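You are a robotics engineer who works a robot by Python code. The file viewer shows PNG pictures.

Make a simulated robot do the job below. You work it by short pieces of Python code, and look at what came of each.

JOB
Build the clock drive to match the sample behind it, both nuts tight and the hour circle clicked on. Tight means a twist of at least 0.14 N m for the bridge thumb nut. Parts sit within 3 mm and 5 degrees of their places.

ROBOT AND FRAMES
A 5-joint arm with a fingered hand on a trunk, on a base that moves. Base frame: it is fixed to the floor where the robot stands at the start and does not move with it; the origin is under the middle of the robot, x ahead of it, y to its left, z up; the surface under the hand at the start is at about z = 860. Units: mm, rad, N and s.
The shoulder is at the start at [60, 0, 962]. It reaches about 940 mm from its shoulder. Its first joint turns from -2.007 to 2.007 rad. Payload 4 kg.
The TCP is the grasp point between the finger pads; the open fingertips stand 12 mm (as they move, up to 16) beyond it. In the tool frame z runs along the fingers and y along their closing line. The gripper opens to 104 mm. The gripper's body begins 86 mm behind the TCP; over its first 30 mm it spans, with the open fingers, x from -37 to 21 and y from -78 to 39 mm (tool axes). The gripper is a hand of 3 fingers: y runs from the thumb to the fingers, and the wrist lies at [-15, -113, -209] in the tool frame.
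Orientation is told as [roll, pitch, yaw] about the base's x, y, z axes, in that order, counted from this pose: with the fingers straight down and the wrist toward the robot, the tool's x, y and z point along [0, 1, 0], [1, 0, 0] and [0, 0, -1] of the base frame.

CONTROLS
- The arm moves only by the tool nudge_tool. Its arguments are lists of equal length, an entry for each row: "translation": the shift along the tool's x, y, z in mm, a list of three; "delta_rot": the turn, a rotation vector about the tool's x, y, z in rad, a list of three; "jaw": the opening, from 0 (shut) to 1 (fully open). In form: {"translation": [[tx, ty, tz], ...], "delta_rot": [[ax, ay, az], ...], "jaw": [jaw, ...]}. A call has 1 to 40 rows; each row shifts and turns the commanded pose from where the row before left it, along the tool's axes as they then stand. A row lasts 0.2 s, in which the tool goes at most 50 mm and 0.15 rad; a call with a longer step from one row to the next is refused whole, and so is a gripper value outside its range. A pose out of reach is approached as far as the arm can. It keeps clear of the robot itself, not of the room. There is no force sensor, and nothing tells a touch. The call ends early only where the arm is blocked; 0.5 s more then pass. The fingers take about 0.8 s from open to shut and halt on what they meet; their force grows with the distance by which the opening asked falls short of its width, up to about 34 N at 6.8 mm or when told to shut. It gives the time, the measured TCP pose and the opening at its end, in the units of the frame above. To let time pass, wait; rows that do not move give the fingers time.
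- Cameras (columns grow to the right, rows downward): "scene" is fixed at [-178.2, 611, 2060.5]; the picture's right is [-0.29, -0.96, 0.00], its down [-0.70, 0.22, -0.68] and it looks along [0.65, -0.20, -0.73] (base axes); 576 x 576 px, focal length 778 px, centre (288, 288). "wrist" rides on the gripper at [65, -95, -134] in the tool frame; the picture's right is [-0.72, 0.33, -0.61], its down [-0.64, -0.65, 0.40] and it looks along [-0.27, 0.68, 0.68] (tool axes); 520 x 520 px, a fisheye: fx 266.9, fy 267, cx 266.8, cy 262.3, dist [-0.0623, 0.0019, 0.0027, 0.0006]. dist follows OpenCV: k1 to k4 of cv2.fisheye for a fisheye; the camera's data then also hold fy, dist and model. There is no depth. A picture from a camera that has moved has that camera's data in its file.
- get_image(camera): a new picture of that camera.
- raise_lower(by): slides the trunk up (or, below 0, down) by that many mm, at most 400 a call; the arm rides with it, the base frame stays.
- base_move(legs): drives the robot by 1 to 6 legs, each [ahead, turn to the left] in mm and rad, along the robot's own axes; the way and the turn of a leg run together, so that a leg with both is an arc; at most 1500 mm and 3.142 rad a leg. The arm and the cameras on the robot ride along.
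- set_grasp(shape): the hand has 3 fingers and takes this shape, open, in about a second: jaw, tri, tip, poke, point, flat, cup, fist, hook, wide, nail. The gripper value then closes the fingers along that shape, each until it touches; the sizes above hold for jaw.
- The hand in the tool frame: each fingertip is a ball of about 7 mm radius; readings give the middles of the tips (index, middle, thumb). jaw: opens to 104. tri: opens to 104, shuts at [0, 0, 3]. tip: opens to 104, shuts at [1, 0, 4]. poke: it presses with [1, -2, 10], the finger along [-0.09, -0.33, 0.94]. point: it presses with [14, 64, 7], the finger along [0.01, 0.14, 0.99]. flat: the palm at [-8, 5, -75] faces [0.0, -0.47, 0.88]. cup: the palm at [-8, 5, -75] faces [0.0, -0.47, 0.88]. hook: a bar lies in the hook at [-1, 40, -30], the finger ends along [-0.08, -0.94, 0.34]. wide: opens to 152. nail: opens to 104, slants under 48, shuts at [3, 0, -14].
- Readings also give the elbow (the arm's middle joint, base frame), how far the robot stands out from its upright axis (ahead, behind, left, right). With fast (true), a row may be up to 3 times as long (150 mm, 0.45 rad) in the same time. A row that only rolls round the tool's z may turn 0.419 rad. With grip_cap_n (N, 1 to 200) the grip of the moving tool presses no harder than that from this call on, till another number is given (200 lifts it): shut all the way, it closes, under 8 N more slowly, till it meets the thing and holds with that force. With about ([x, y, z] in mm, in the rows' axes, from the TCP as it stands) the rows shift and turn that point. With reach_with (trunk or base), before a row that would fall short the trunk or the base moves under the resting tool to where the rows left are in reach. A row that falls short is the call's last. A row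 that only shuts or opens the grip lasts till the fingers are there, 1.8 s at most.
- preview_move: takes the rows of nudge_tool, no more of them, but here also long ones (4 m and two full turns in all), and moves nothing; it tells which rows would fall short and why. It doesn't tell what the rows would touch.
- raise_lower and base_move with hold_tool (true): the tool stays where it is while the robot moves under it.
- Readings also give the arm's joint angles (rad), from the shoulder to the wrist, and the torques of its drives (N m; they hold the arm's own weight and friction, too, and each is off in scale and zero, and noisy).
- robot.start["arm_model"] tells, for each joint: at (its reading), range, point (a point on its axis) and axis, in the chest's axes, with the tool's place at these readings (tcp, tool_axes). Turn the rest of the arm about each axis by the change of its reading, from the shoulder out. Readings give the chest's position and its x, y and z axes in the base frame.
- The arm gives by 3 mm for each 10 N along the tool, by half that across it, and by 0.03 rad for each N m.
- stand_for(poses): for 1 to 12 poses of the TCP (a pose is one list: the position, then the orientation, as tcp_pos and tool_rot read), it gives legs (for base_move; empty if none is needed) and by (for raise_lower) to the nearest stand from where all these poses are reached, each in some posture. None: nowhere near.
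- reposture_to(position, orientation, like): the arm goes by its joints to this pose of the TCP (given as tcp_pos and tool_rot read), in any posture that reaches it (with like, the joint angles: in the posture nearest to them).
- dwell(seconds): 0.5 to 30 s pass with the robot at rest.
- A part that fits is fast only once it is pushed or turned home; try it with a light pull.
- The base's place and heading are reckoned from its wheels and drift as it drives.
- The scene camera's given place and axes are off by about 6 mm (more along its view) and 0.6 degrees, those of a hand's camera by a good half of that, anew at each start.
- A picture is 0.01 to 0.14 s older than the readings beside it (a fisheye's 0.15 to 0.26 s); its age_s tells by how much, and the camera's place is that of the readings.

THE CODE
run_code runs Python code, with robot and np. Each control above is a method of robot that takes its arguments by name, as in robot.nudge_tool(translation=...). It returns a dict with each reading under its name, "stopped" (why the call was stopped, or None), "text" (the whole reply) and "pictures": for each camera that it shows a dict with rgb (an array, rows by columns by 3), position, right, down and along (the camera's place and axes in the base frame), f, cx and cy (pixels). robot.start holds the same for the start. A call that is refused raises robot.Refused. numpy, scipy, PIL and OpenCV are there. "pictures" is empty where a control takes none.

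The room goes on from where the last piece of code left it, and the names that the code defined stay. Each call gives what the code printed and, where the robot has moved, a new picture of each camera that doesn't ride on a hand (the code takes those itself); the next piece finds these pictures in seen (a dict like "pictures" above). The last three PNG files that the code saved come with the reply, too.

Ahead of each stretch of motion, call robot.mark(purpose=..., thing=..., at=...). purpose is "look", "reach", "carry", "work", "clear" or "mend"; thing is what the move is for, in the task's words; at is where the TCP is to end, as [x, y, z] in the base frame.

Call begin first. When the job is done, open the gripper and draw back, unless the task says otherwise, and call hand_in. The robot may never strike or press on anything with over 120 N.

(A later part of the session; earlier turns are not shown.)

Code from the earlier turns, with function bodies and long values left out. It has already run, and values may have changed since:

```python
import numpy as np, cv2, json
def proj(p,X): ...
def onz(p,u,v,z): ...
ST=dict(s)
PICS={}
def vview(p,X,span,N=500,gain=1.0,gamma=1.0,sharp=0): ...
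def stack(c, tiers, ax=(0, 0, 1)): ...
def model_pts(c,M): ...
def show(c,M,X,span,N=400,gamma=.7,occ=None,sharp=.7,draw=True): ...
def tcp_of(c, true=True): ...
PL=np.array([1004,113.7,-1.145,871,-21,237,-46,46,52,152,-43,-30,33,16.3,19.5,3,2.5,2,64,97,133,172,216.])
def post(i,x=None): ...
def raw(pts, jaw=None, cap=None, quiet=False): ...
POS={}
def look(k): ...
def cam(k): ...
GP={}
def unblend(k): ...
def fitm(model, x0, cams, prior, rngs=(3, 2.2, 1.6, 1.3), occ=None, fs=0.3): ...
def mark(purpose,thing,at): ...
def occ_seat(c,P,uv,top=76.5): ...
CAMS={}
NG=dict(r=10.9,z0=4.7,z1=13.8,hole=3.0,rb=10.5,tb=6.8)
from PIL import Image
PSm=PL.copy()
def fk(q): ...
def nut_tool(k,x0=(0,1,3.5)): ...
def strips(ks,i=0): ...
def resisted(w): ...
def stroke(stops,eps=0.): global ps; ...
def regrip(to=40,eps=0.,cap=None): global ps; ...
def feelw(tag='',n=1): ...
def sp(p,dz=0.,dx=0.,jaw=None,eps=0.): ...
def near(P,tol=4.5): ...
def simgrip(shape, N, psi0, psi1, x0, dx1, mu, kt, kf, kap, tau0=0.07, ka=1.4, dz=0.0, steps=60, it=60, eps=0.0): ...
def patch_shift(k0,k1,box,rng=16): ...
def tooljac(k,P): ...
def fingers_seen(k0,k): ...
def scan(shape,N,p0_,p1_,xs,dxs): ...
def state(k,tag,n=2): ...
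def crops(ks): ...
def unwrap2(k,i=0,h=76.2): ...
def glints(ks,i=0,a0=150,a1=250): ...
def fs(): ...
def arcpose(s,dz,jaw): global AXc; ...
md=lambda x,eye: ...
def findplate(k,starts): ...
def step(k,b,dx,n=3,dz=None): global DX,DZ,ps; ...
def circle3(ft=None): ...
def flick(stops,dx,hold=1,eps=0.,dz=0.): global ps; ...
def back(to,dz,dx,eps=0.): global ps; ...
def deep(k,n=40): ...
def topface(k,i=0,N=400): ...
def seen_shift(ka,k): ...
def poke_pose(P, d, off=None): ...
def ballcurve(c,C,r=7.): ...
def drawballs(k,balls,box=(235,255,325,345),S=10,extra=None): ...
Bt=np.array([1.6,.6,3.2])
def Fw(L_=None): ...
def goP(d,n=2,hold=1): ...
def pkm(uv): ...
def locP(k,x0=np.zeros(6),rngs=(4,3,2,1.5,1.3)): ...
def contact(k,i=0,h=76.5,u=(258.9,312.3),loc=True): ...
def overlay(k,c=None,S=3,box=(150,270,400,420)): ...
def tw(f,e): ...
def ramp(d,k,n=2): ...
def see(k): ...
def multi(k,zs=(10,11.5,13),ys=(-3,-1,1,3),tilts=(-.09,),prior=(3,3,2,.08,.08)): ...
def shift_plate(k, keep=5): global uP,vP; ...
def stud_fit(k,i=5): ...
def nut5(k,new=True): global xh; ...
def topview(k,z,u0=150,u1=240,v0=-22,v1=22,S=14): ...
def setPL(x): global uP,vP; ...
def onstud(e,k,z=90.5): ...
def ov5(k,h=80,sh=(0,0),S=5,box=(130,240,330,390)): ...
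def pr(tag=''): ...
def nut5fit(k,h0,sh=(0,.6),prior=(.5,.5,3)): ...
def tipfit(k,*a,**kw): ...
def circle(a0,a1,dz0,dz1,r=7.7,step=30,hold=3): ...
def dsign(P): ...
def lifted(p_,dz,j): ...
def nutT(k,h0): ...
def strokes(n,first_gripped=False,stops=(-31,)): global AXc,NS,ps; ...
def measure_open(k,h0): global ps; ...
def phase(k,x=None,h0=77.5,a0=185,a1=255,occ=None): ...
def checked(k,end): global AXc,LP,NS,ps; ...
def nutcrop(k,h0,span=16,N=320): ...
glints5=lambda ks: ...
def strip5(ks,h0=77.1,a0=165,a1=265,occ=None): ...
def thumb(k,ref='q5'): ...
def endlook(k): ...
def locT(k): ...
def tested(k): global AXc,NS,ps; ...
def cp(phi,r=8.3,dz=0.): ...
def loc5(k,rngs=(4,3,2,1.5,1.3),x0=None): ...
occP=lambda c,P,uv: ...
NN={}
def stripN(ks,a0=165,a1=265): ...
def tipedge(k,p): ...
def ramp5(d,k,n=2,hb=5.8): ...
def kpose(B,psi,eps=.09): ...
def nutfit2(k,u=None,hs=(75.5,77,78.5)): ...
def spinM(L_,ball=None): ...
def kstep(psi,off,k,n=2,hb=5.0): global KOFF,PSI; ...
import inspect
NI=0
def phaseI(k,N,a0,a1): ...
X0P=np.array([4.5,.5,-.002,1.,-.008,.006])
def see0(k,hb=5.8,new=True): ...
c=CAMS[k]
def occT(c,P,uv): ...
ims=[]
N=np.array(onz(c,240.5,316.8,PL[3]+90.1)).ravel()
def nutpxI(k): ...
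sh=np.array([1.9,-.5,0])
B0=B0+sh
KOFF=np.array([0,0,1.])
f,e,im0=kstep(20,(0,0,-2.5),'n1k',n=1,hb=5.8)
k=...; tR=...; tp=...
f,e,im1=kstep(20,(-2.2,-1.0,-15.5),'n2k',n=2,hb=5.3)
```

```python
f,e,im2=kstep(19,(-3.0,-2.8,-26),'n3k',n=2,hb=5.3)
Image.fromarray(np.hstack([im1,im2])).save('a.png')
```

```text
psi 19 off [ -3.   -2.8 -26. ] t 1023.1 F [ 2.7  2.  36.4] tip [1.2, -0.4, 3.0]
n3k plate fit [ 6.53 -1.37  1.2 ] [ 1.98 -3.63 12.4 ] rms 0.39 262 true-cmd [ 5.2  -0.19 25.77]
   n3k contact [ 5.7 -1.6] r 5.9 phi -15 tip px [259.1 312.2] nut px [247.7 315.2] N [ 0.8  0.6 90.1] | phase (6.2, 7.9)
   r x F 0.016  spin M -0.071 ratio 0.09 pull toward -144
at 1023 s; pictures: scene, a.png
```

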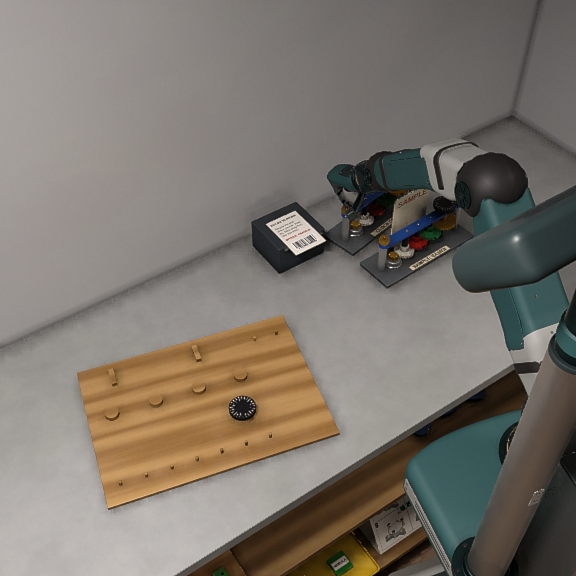

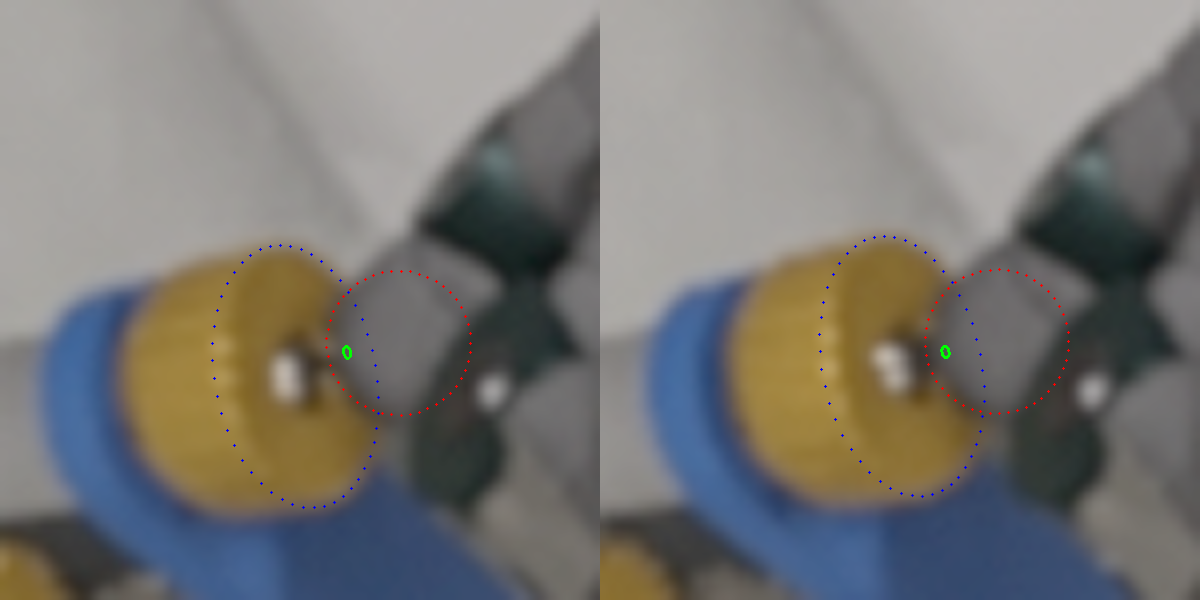

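```python
f,e,im3=kstep(14,(-1.5,-8,-32),'n4k',n=2,hb=5.3)
Image.fromarray(np.hstack([im2,im3])).save('a.png')
```

```text
psi 14 off [ -1.5  -8.  -32. ] t 1024.4 F [ 0.2  8.7 45.8] tip [1.8, -1.0, 2.7]
n4k plate fit [ 6.2  -1.58  2.27] [-0.25 -5.35 11.83] rms 0.43 224 true-cmd [ 6.1   2.81 30.72]
   n4k contact [ 7. -4.] r 8.1 phi -30 tip px [259.4 313.3] nut px [245.4 315.4] N [ 0.5  0.7 90.1] | phase (6.6, 4.5)
   r x F 0.062  spin M 0.013 ratio 0.19 pull toward -91
at 1024 s; pictures: scene, a.png
```

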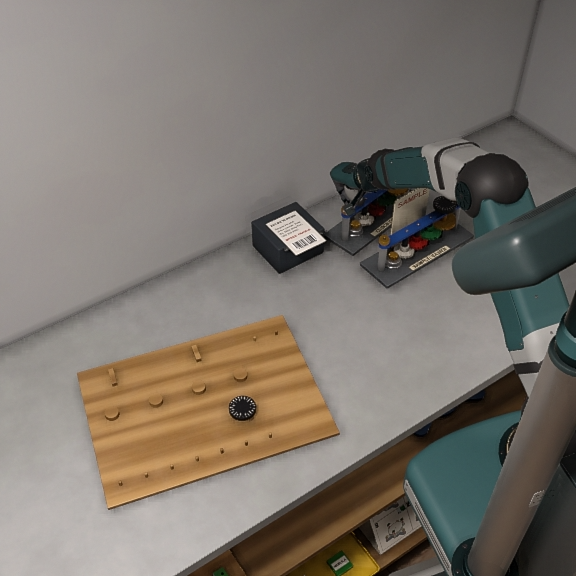

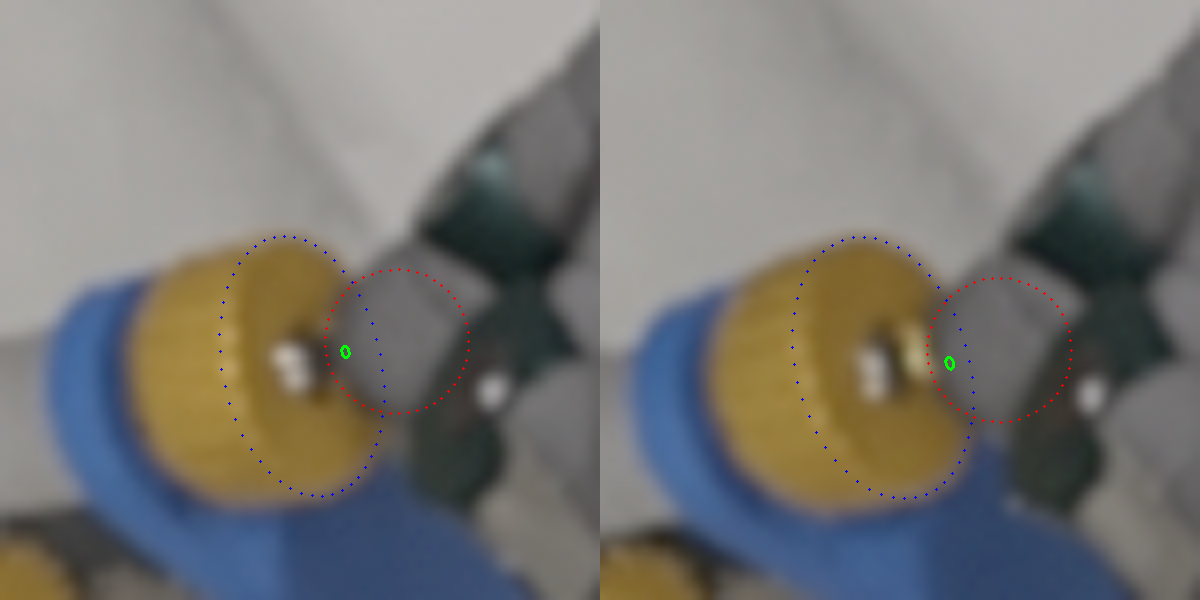

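```python
f,e,im4=kstep(8.5,(-6.3,-10,-34),'n5k',n=2,hb=5.3)
Image.fromarray(np.hstack([im3,im4])).save('a.png')
```

```text
psi 8.5 off [ -6.3 -10.  -34. ] t 1025.2 F [ 1.6  9.2 48.9] tip [2.2, 2.5, 4.3]
n5k plate fit [ 6.82 -1.97  0.69] [ 1.32 -5.15  7.45] rms 0.41 201 true-cmd [ 6.96  3.82 33.28]
   n5k contact [ 5.8 -4.6] r 7.5 phi -38 tip px [260. 311.] nut px [246.5 313. ] N [ 0.4  0.6 90.1] | phase (7.1, 4.2)
   r x F 0.061  spin M 0.004 ratio 0.19 pull toward -100
at 1025 s; pictures: scene, a.png
```

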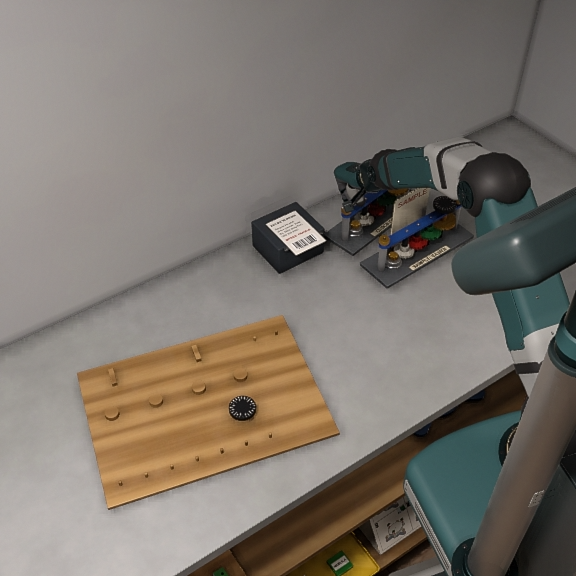

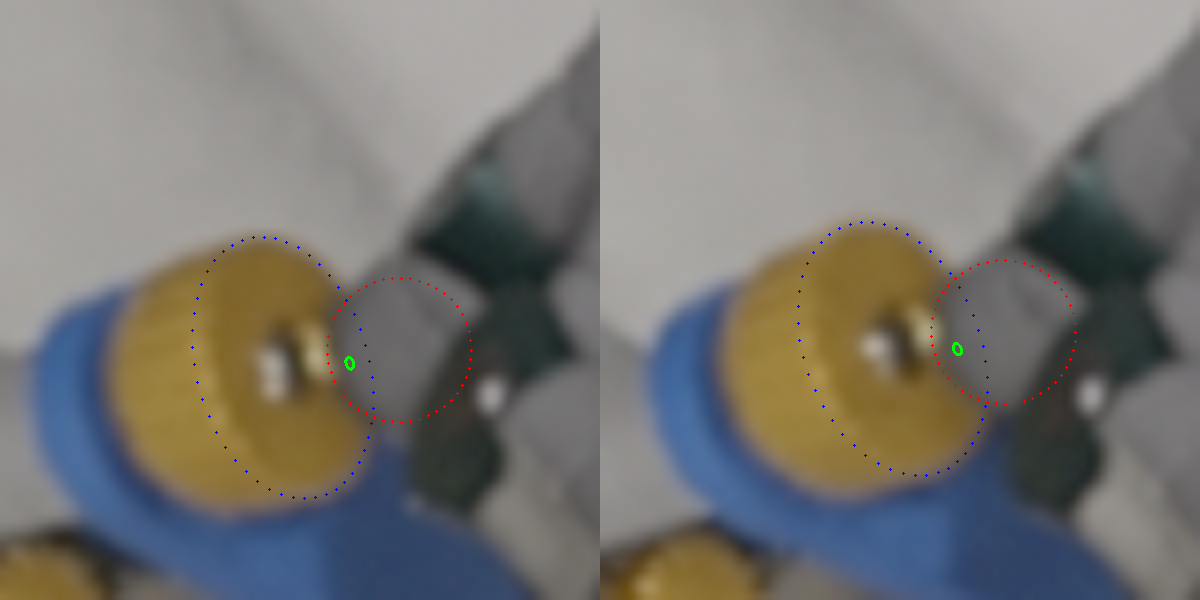

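```python
f,e,im5=kstep(3,(-11.5,-12,-35),'n6k',n=2,hb=5.3)
Image.fromarray(np.hstack([im4,im5])).save('a.png')
```

```text
psi 3 off [-11.5 -12.  -35. ] t 1026.5 F [ 6.2 11.8 49.8] tip [1.2, 5.3, 4.6]
n6k plate fit [ 6.06 -2.61  1.02] [-0.53 -1.15  6.67] rms 0.39 169 true-cmd [ 7.75  4.79 34.71]
   n6k contact [ 6.5 -6.2] r 9.0 phi -44 tip px [262.3 307.2] nut px [247.6 309.6] N [ 0.4  0.5 90.1] | phase (6.6, 4.4)
   r x F 0.115  spin M 0.029 ratio 0.27 pull toward -118
at 1026 s; pictures: scene, a.png
```

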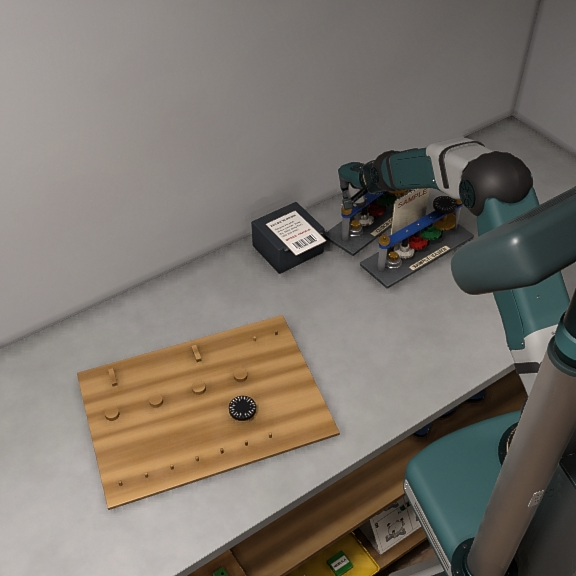

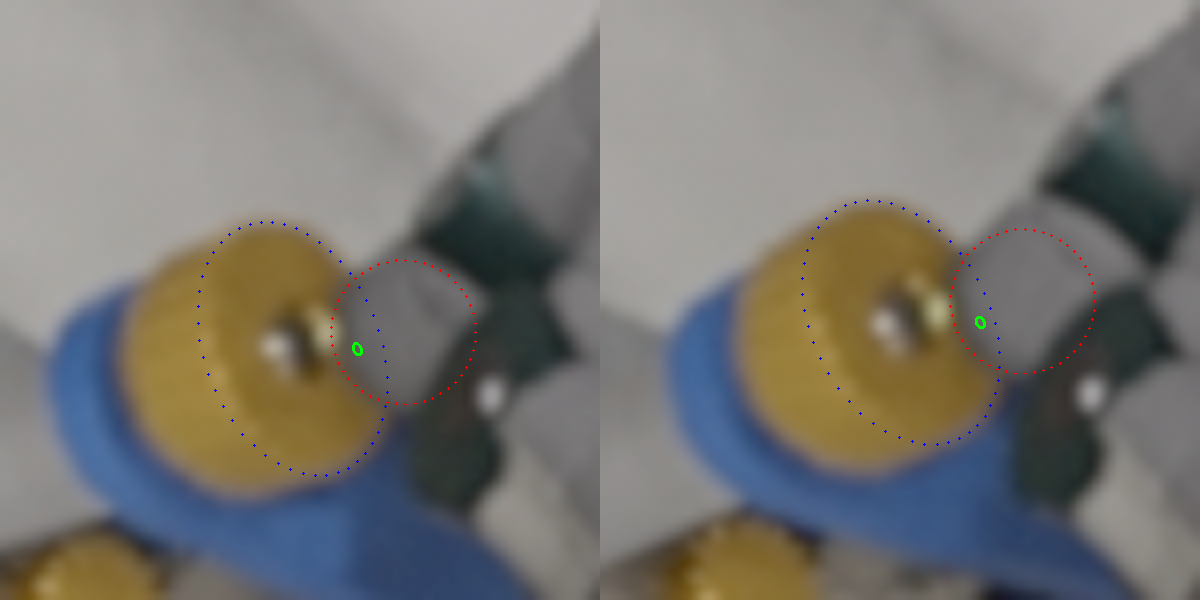

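```python
f,e,im6=kstep(-1,(-15.8,-11,-35),'n7k',n=2,hb=5.3)
Image.fromarray(np.hstack([im5,im6])).save('a.png')
```

```text
psi -1 off [-15.8 -11.  -35. ] t 1027.8 F [10.9  9.  47.5] tip [1.2, 5.3, 4.6]
n7k plate fit [ 6.53 -2.15 -0.21] [-0.71 -3.23  5.8 ] rms 0.35 130 true-cmd [ 9.91  2.69 34.37]
   n7k contact [ 5.1 -7.4] r 9.0 phi -55 tip px [262.3 306.4] nut px [247.1 307.6] N [-0.1  0.7 90.1] | phase (6.2, 2.6)
   r x F 0.127  spin M 0.041 ratio 0.30 pull toward -140
at 1028 s; pictures: scene, a.png
```

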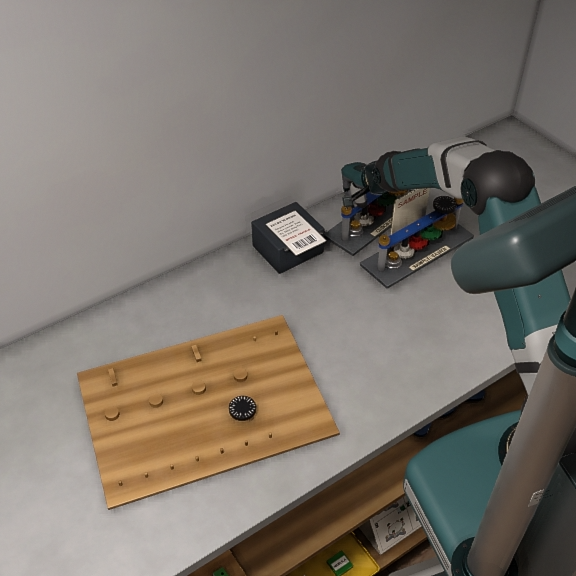

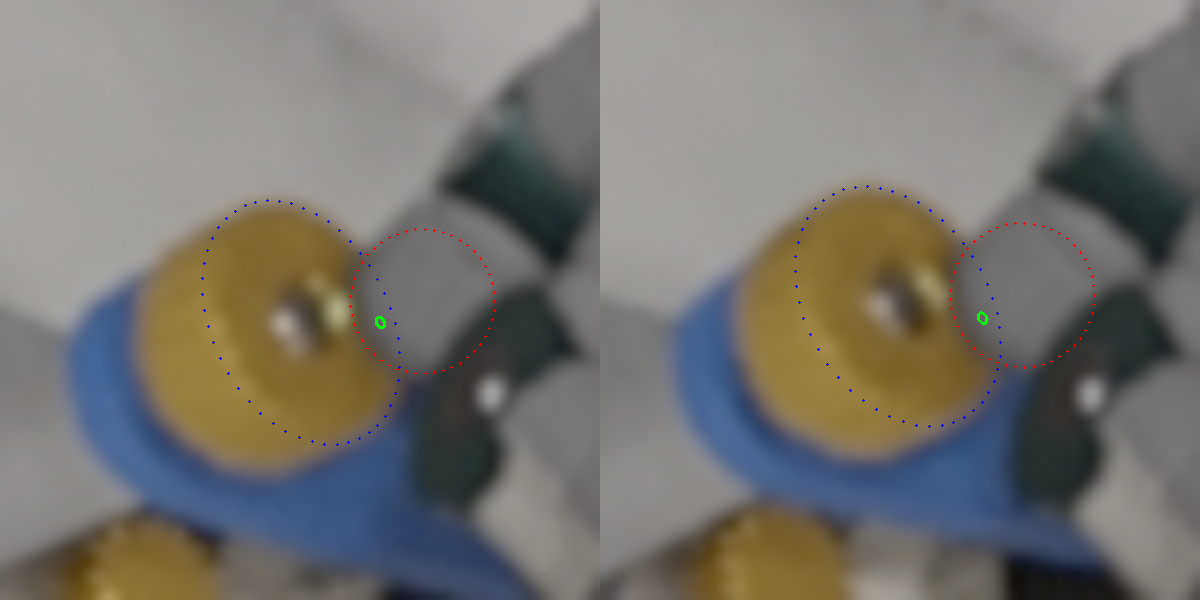

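```python
f,e,im7=kstep(-5,(-19.3,-10,-35.8),'n8k',n=2,hb=5.3)
Image.fromarray(np.hstack([im6,im7])).save('a.png')
stripN(['n1k','n2k','n3k','n4k','n5k','n6k','n7k','n8k'],170,270)
```

```text
psi -5 off [-19.3 -10.  -35.8] t 1028.9 F [13.9  6.4 50.3] tip [1.2, 5.3, 4.6]
n8k plate fit [ 5.82 -0.87  1.01] [ 0.59 -1.64  5.9 ] rms 0.34 107 true-cmd [12.14  0.65 35.46]
   n8k contact [ 2.6 -8.6] r 9.0 phi -73 tip px [261.6 307.6] nut px [246.1 306.3] N [ 0.1  0.5 90.1] | phase (6.3, 3.0)
   r x F 0.137  spin M 0.020 ratio 0.30 pull toward -155
at 1029 s; pictures: scene, a.png, b.png
```

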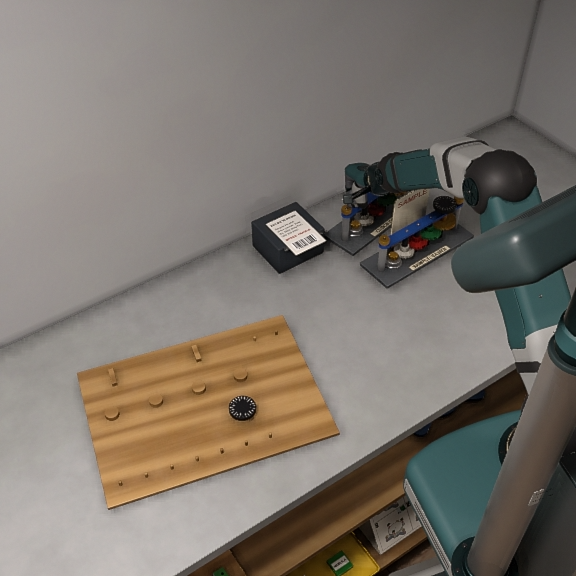

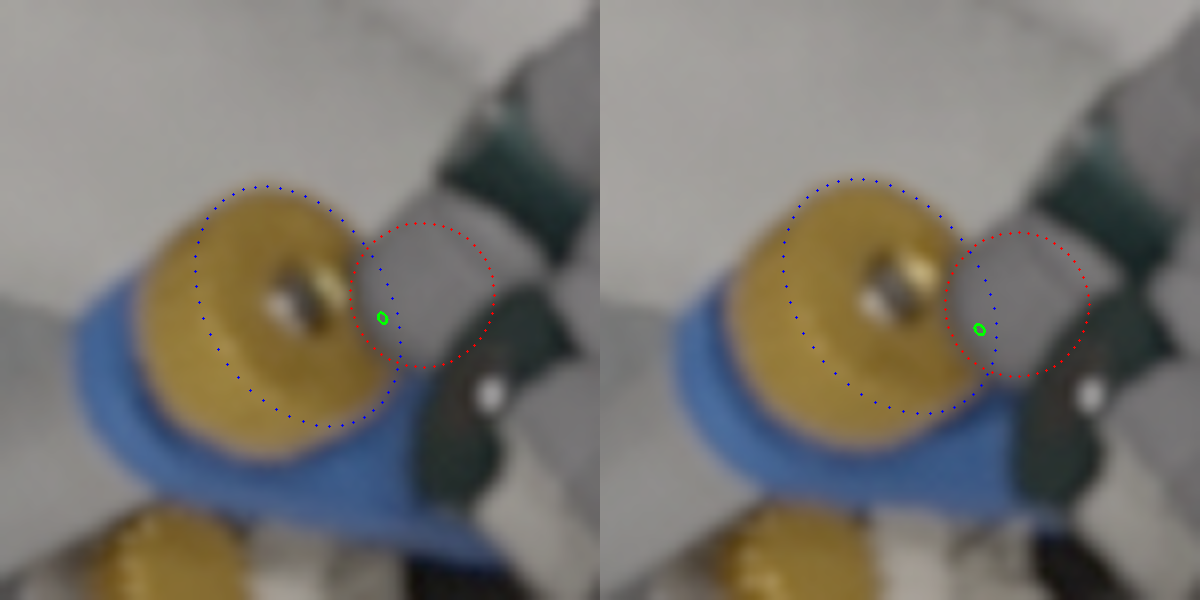

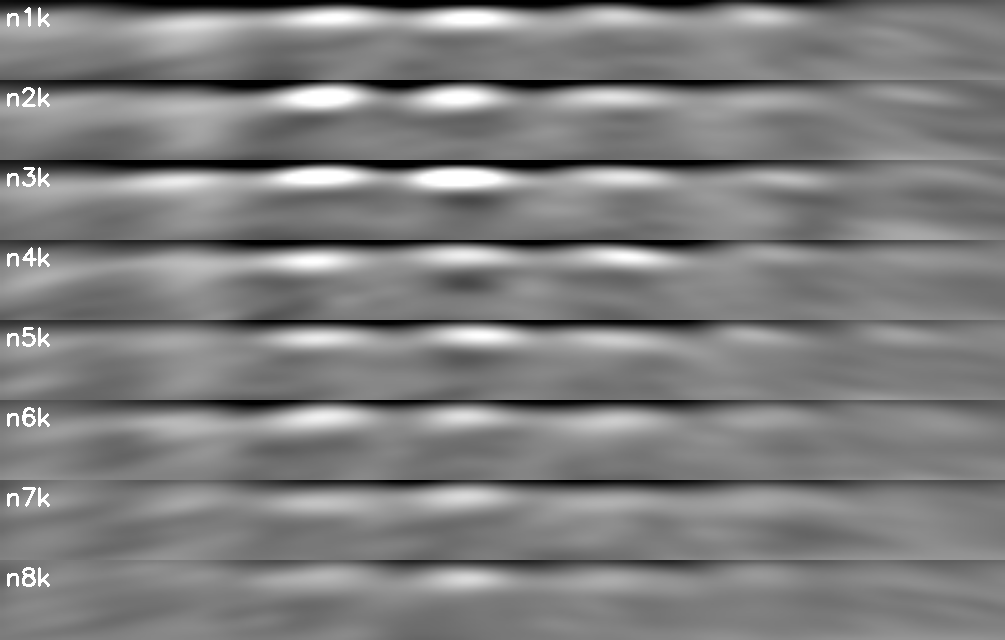

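```python
mark('clear','bridge thumb nut (first)',kpose(B0+[-6,-5,30],-5)[:3])
rows=[kpose(B0+np.array(o),-5) for o in [(-15,-7.8,-34),(-10.5,-6,-28),(-8,-5.2,-18),(-6.5,-5,-7),(-6,-5,4),(-6,-5,18),(-7,-4,30)]]
raw([list(r) for r in rows]+[list(rows[-1])]*3,quiet=True);print(spinM(ST))
look('n9k');unblend('n9k');locP('n9k',X0P)
x0,y0=150,200;S=4
Image.fromarray(cv2.resize((255*(PICS['n9k']['rgb'][y0:y0+220,x0:x0+220]/255.)**.6).astype(np.uint8),None,fx=S,fy=S,interpolation=cv2.INTER_CUBIC)).save('a.png')
print(POS['dial'],GP['dial'])
```

```text
(array([-0.34, -0.15,  0.31]), np.float64(-0.024175354321663442))
n9k plate fit [ 7.86 -1.65 -0.3 ] [-0.98 -4.25  8.22] rms 0.42 143 true-cmd [ 3.93 -2.32  3.64]
[612.41 452.92] [612.41 452.92  24.41 878.74 887.81]
at 1031 s; pictures: scene, a.png
```

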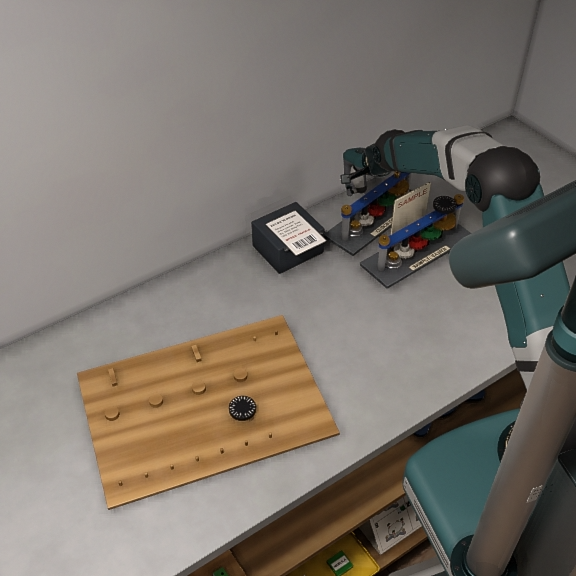

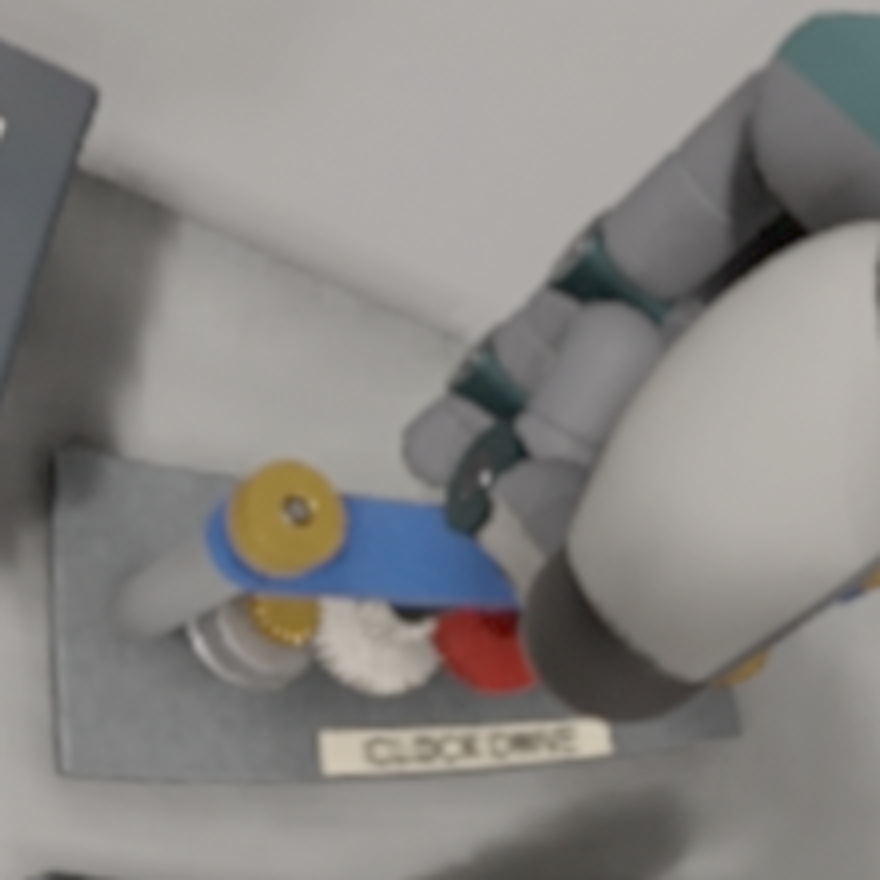

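```python
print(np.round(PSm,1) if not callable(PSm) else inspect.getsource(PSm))
Ds=post(4,PSm)+[0,0,88] if not callable(PSm) else None
Dl=np.array([612.4,452.9,887.8])
def rank(X):
    out=[]
    for k,p in PICS.items():
        if p['rgb'].shape[0]!=520: continue
        try: c=CAMS.get(k) or cam(k)
        except Exception: continue
        d=X-c['position'];ang=np.degrees(np.arccos(d@c['along']/np.linalg.norm(d)))
        uv=proj(c,X[None])[0]
        if ang<70 and 15<uv[0]<505 and 15<uv[1]<505 and not (uv[0]>255 and 190<uv[1]<400): out.append((round(np.linalg.norm(d)),k,uv.round(),round(np.degrees(np.arcsin(-d[2]/np.linalg.norm(d))))))
    return sorted(out,key=lambda r:r[0])
rs=rank(Ds);rl=rank(Dl);print(Ds);print(rs[:25]);print(rl[:15])
def vs(ks,X,span=75):
    ims=[]
    for k in ks:
        c=CAMS.get(k) or cam(k);v=vview(c,X,span,330,gamma=.65,sharp=.7);im=np.ascontiguousarray(v['rgb']);cv2.putText(im,k,(5,20),0,.6,(255,0,0),2);ims.append(im)
    while len(ims)%4: ims.append(ims[0]*0)
    return np.vstack([np.hstack(ims[i:i+4]) for i in range(0,len(ims),4)])
Image.fromarray(vs([r[1] for r in rs[:36:3]],Ds,85)).save('a.png')
Image.fromarray(vs([r[1] for r in rl[:12]],Dl)).save('b.png')
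```

```text
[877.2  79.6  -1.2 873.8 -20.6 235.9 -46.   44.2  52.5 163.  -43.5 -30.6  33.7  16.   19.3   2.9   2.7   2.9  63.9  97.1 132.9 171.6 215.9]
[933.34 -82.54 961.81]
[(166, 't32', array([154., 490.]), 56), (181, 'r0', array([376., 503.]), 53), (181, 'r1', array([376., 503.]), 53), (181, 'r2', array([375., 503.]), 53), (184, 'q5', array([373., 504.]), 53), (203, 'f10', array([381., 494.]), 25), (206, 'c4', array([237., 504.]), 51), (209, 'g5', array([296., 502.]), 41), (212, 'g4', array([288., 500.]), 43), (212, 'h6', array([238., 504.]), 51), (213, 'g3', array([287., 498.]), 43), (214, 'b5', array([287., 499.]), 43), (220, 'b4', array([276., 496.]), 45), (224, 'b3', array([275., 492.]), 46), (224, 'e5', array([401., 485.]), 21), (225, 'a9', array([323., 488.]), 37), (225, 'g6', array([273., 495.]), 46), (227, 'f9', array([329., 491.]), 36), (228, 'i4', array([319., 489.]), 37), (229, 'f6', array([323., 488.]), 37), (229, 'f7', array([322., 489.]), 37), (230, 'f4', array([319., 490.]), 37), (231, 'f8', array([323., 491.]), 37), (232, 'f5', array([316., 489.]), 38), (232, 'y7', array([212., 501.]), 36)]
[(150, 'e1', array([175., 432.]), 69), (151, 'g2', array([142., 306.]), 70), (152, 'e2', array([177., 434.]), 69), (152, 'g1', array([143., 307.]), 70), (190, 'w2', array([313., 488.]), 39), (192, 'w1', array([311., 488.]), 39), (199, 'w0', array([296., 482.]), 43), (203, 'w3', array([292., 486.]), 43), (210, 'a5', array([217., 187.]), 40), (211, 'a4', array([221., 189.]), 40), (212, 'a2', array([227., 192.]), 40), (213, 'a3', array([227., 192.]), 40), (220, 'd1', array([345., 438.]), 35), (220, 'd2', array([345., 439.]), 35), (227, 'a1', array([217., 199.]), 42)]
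at 1031 s; pictures: a.png, b.png
```

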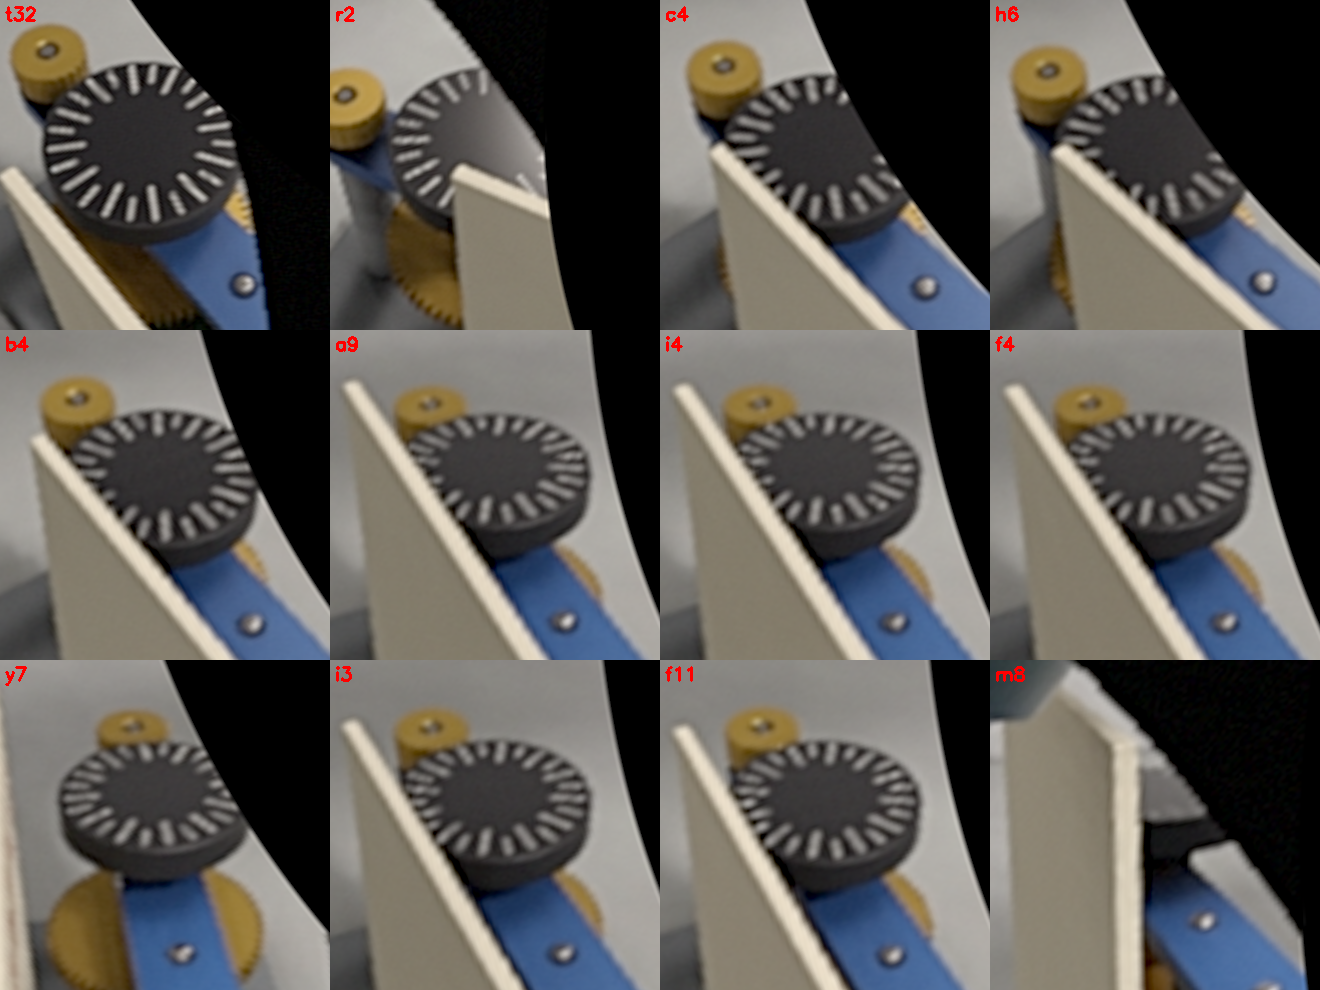

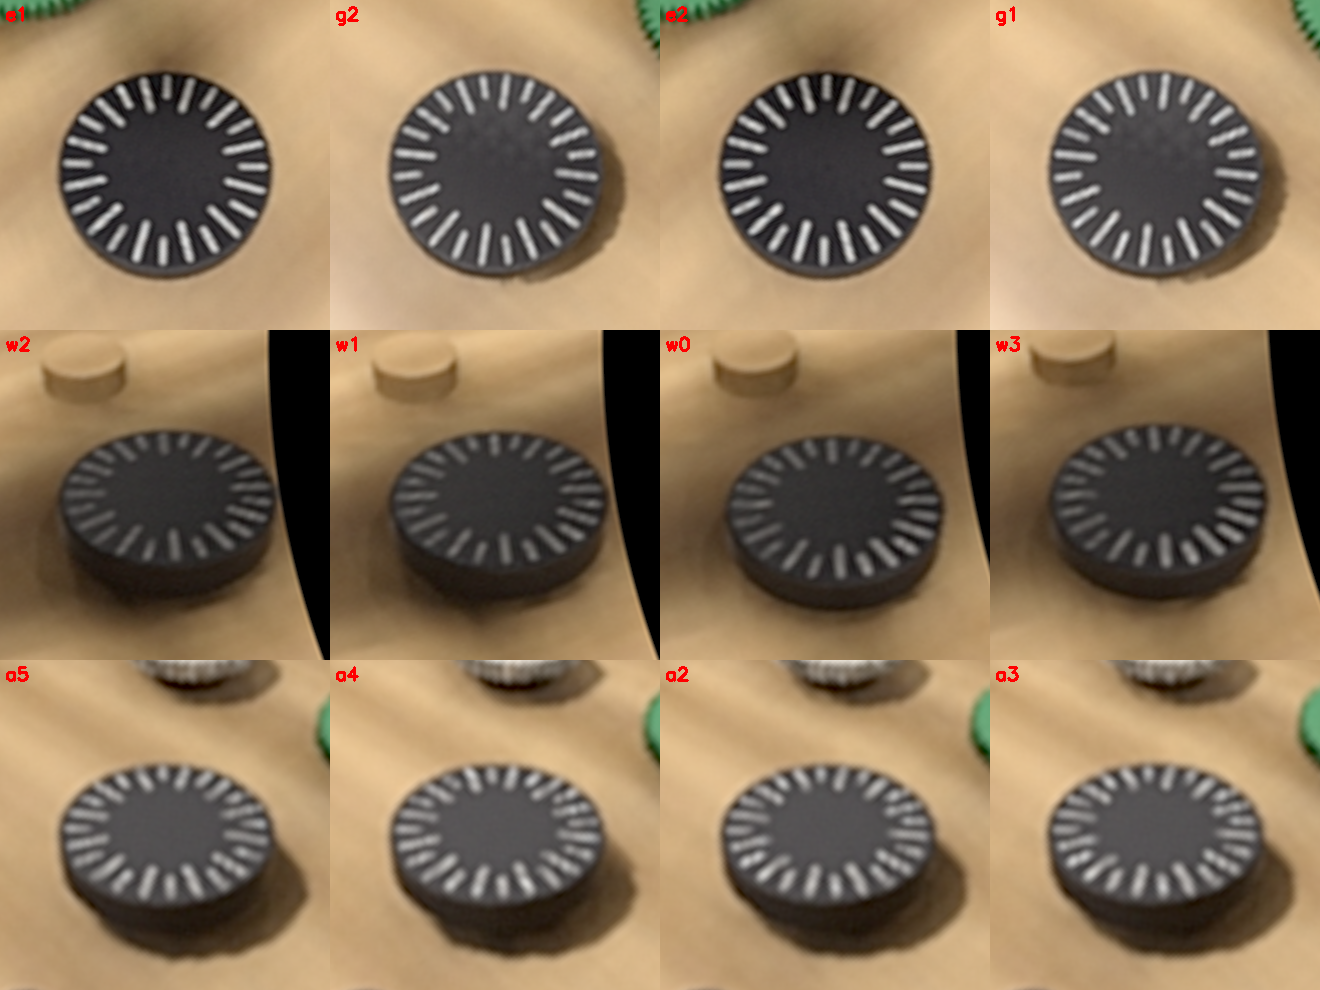

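```python
lo=sorted(rs,key=lambda r:r[3]);print([(r[1],r[0],r[3]) for r in lo[:30]])
lo2=sorted(rl,key=lambda r:r[3]);print([(r[1],r[0],r[3]) for r in lo2[:30]])
def vs(ks,X,span=75,g=.5):
    ims=[]
    for k in ks:
        c=CAMS.get(k) or cam(k);v=vview(c,X,span,330,gamma=g,sharp=.7);im=np.ascontiguousarray(v['rgb']);cv2.putText(im,k,(5,20),0,.6,(255,0,0),2);ims.append(im)
    while len(ims)%4: ims.append(ims[0]*0)
    return np.vstack([np.hstack(ims[i:i+4]) for i in range(0,len(ims),4)])
Image.fromarray(vs([r[1] for r in lo[:12]],Ds,95)).save('a.png')
Image.fromarray(vs([r[1] for r in lo2[:12]],Dl-[0,0,8],75)).save('b.png')
```

```text
[('t6', 826, 1), ('t7', 827, 1), ('t5', 827, 2), ('t8', 828, 2), ('t9', 828, 2), ('t10', 828, 2), ('t11', 828, 2), ('u0', 828, 2), ('u1', 828, 2), ('u2', 828, 2), ('u3', 828, 2), ('u4', 828, 2), ('u5', 828, 2), ('u6', 828, 2), ('u7', 828, 2), ('u8', 828, 2), ('n2', 651, 5), ('n3', 651, 5), ('a5', 606, 6), ('a4', 610, 6), ('a2', 613, 6), ('a3', 613, 6), ('n1', 652, 6), ('t4', 939, 6), ('a1', 613, 7), ('a6', 609, 8), ('p1_', 526, 10), ('p2_', 526, 10), ('m13', 244, 17), ('m11', 243, 18)]
[('t4', 379, 27), ('t2', 315, 33), ('t3', 319, 33), ('d1', 220, 35), ('d2', 220, 35), ('w2', 190, 39), ('w1', 192, 39), ('a5', 210, 40), ('a4', 211, 40), ('a2', 212, 40), ('a3', 213, 40), ('a1', 227, 42), ('w0', 199, 43), ('w3', 203, 43), ('a6', 227, 45), ('x2', 371, 45), ('x3', 363, 46), ('x4', 308, 58), ('v5', 300, 67), ('v4', 302, 67), ('e1', 150, 69), ('e2', 152, 69), ('g2', 151, 70), ('g1', 152, 70), ('v3', 464, 73)]
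at 1031 s; pictures: a.png, b.png
```

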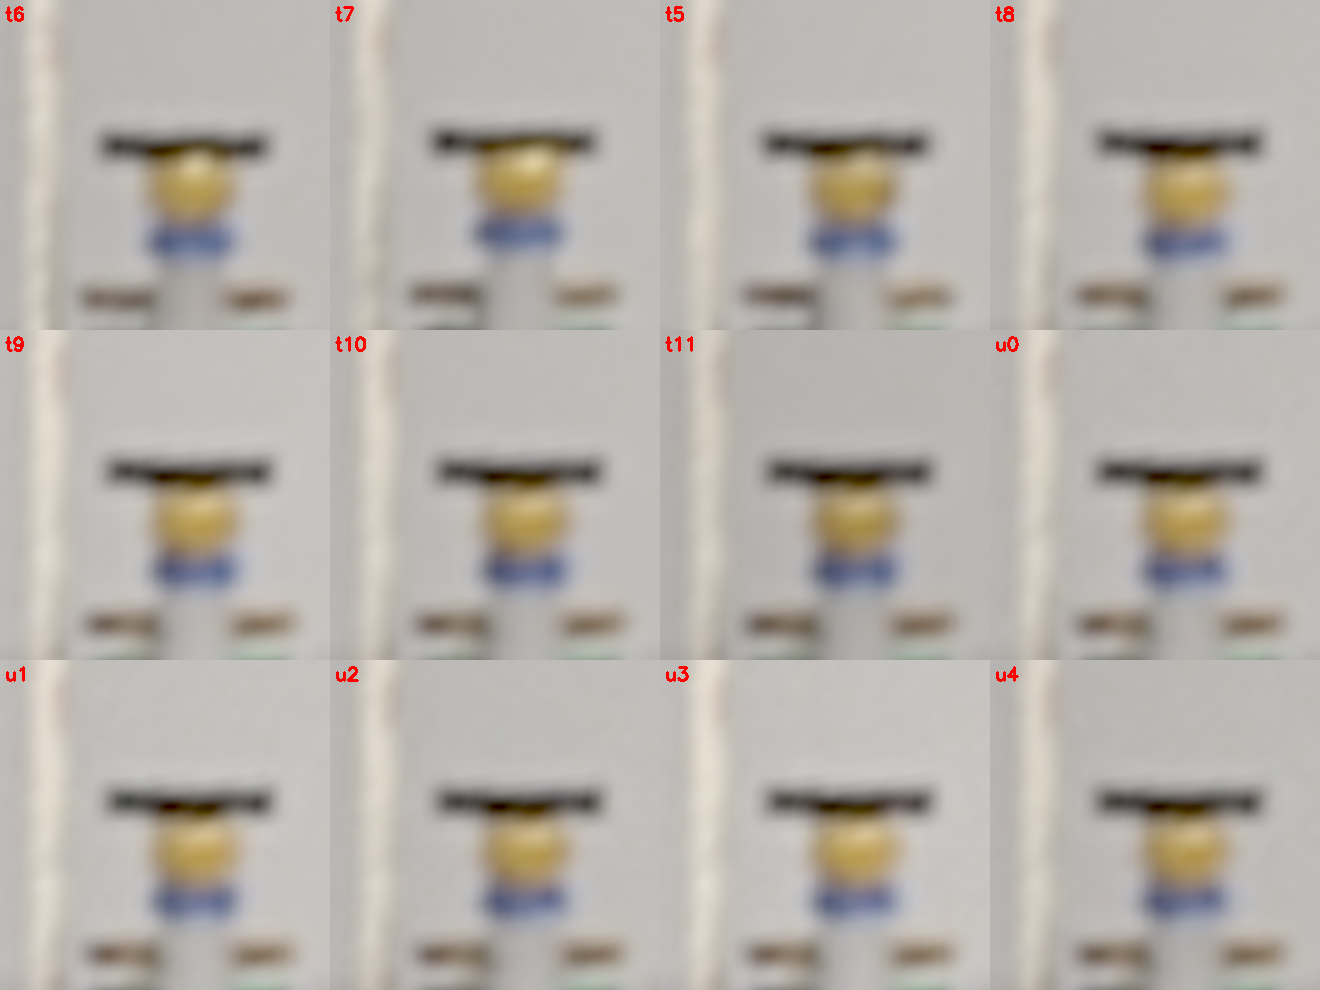

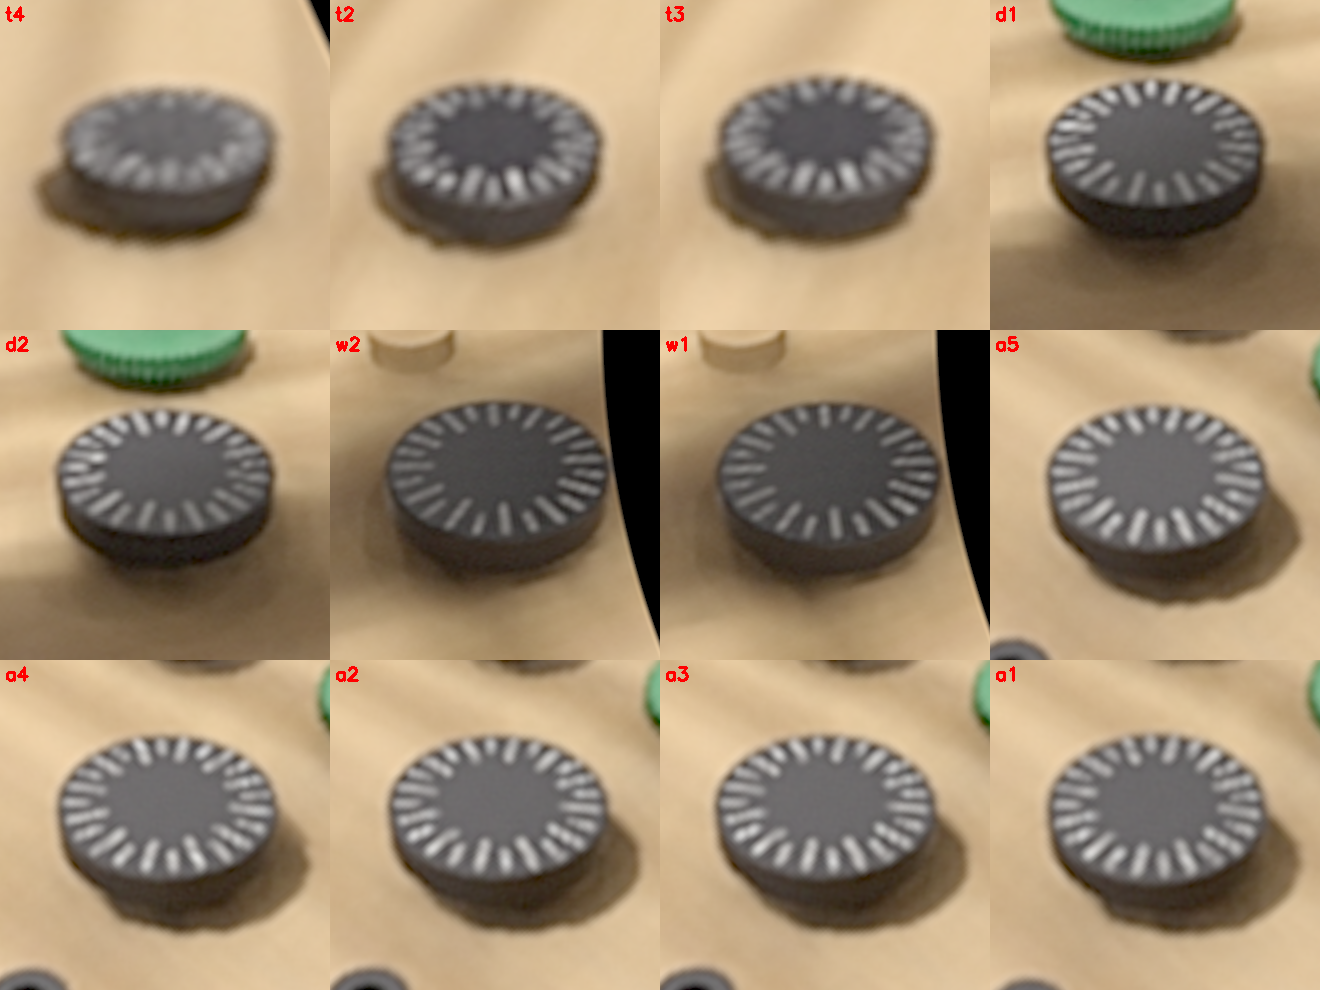

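```python
ks=['y7','f4','i4','a9','b4','i3','f11','t32']
occS=lambda c,P,uv:occ_seat(c,P,uv,-500)
ims=[];
for k in ks:
    c=CAMS.get(k) or cam(k)
    # camera shift from the sample's nut and the bridge, then dial height
    md=lambda x,eye:stack(post(4,PSm)+[x[0],x[1],0],[(24.4,x[2]-9.07,x[2],'Tbs')])+stack(post(5,PSm)+[x[0],x[1],76.5],[(NG['r'],NG['z0'],NG['z1'],'ts',NG['hole'])])+stack(post(3,PSm)+[x[0],x[1],0],[(2.9,76,77.3,'t')])
    x,sd,rms,n=fitm(md,[0,0,97],[c],[3,3,3],occ=occS,rngs=(4,3,2,1.5,1.3));print(k,x.round(1),sd.round(2),'%.2f'%rms,n)
    im=show(c,md(x,c['position']),Ds+[0,0,5],95,330,gamma=.6,occ=occS);ims.append(im)
Image.fromarray(np.vstack([np.hstack(ims[:4]),np.hstack(ims[4:])])).save('a.png')
Image.fromarray(vs(['m13','m11','m8','e5','f10','m12','m10','m9'],Ds,95)).save('b.png')
```

```text
y7 [ 3.2 -2.  97.2] [0.08 0.16 0.18] 0.31 137
f4 [ 0.6 -0.4 97.4] [0.1  0.16 0.2 ] 0.34 131
i4 [ 0.7 -0.5 97.4] [0.1  0.14 0.22] 0.32 135
a9 [ 0.6 -0.6 97.3] [0.1  0.16 0.2 ] 0.35 136
b4 [ 1.4  0.7 97.3] [0.09 0.15 0.24] 0.37 123
i3 [ 0.5 -0.9 97.3] [0.09 0.15 0.22] 0.32 143
f11 [ 0.5 -0.5 97.1] [0.07 0.13 0.2 ] 0.31 147
t32 [-0.2  2.2 99.1] [0.19 0.22 0.59] 0.51 76
at 1031 s; pictures: a.png, b.png
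```

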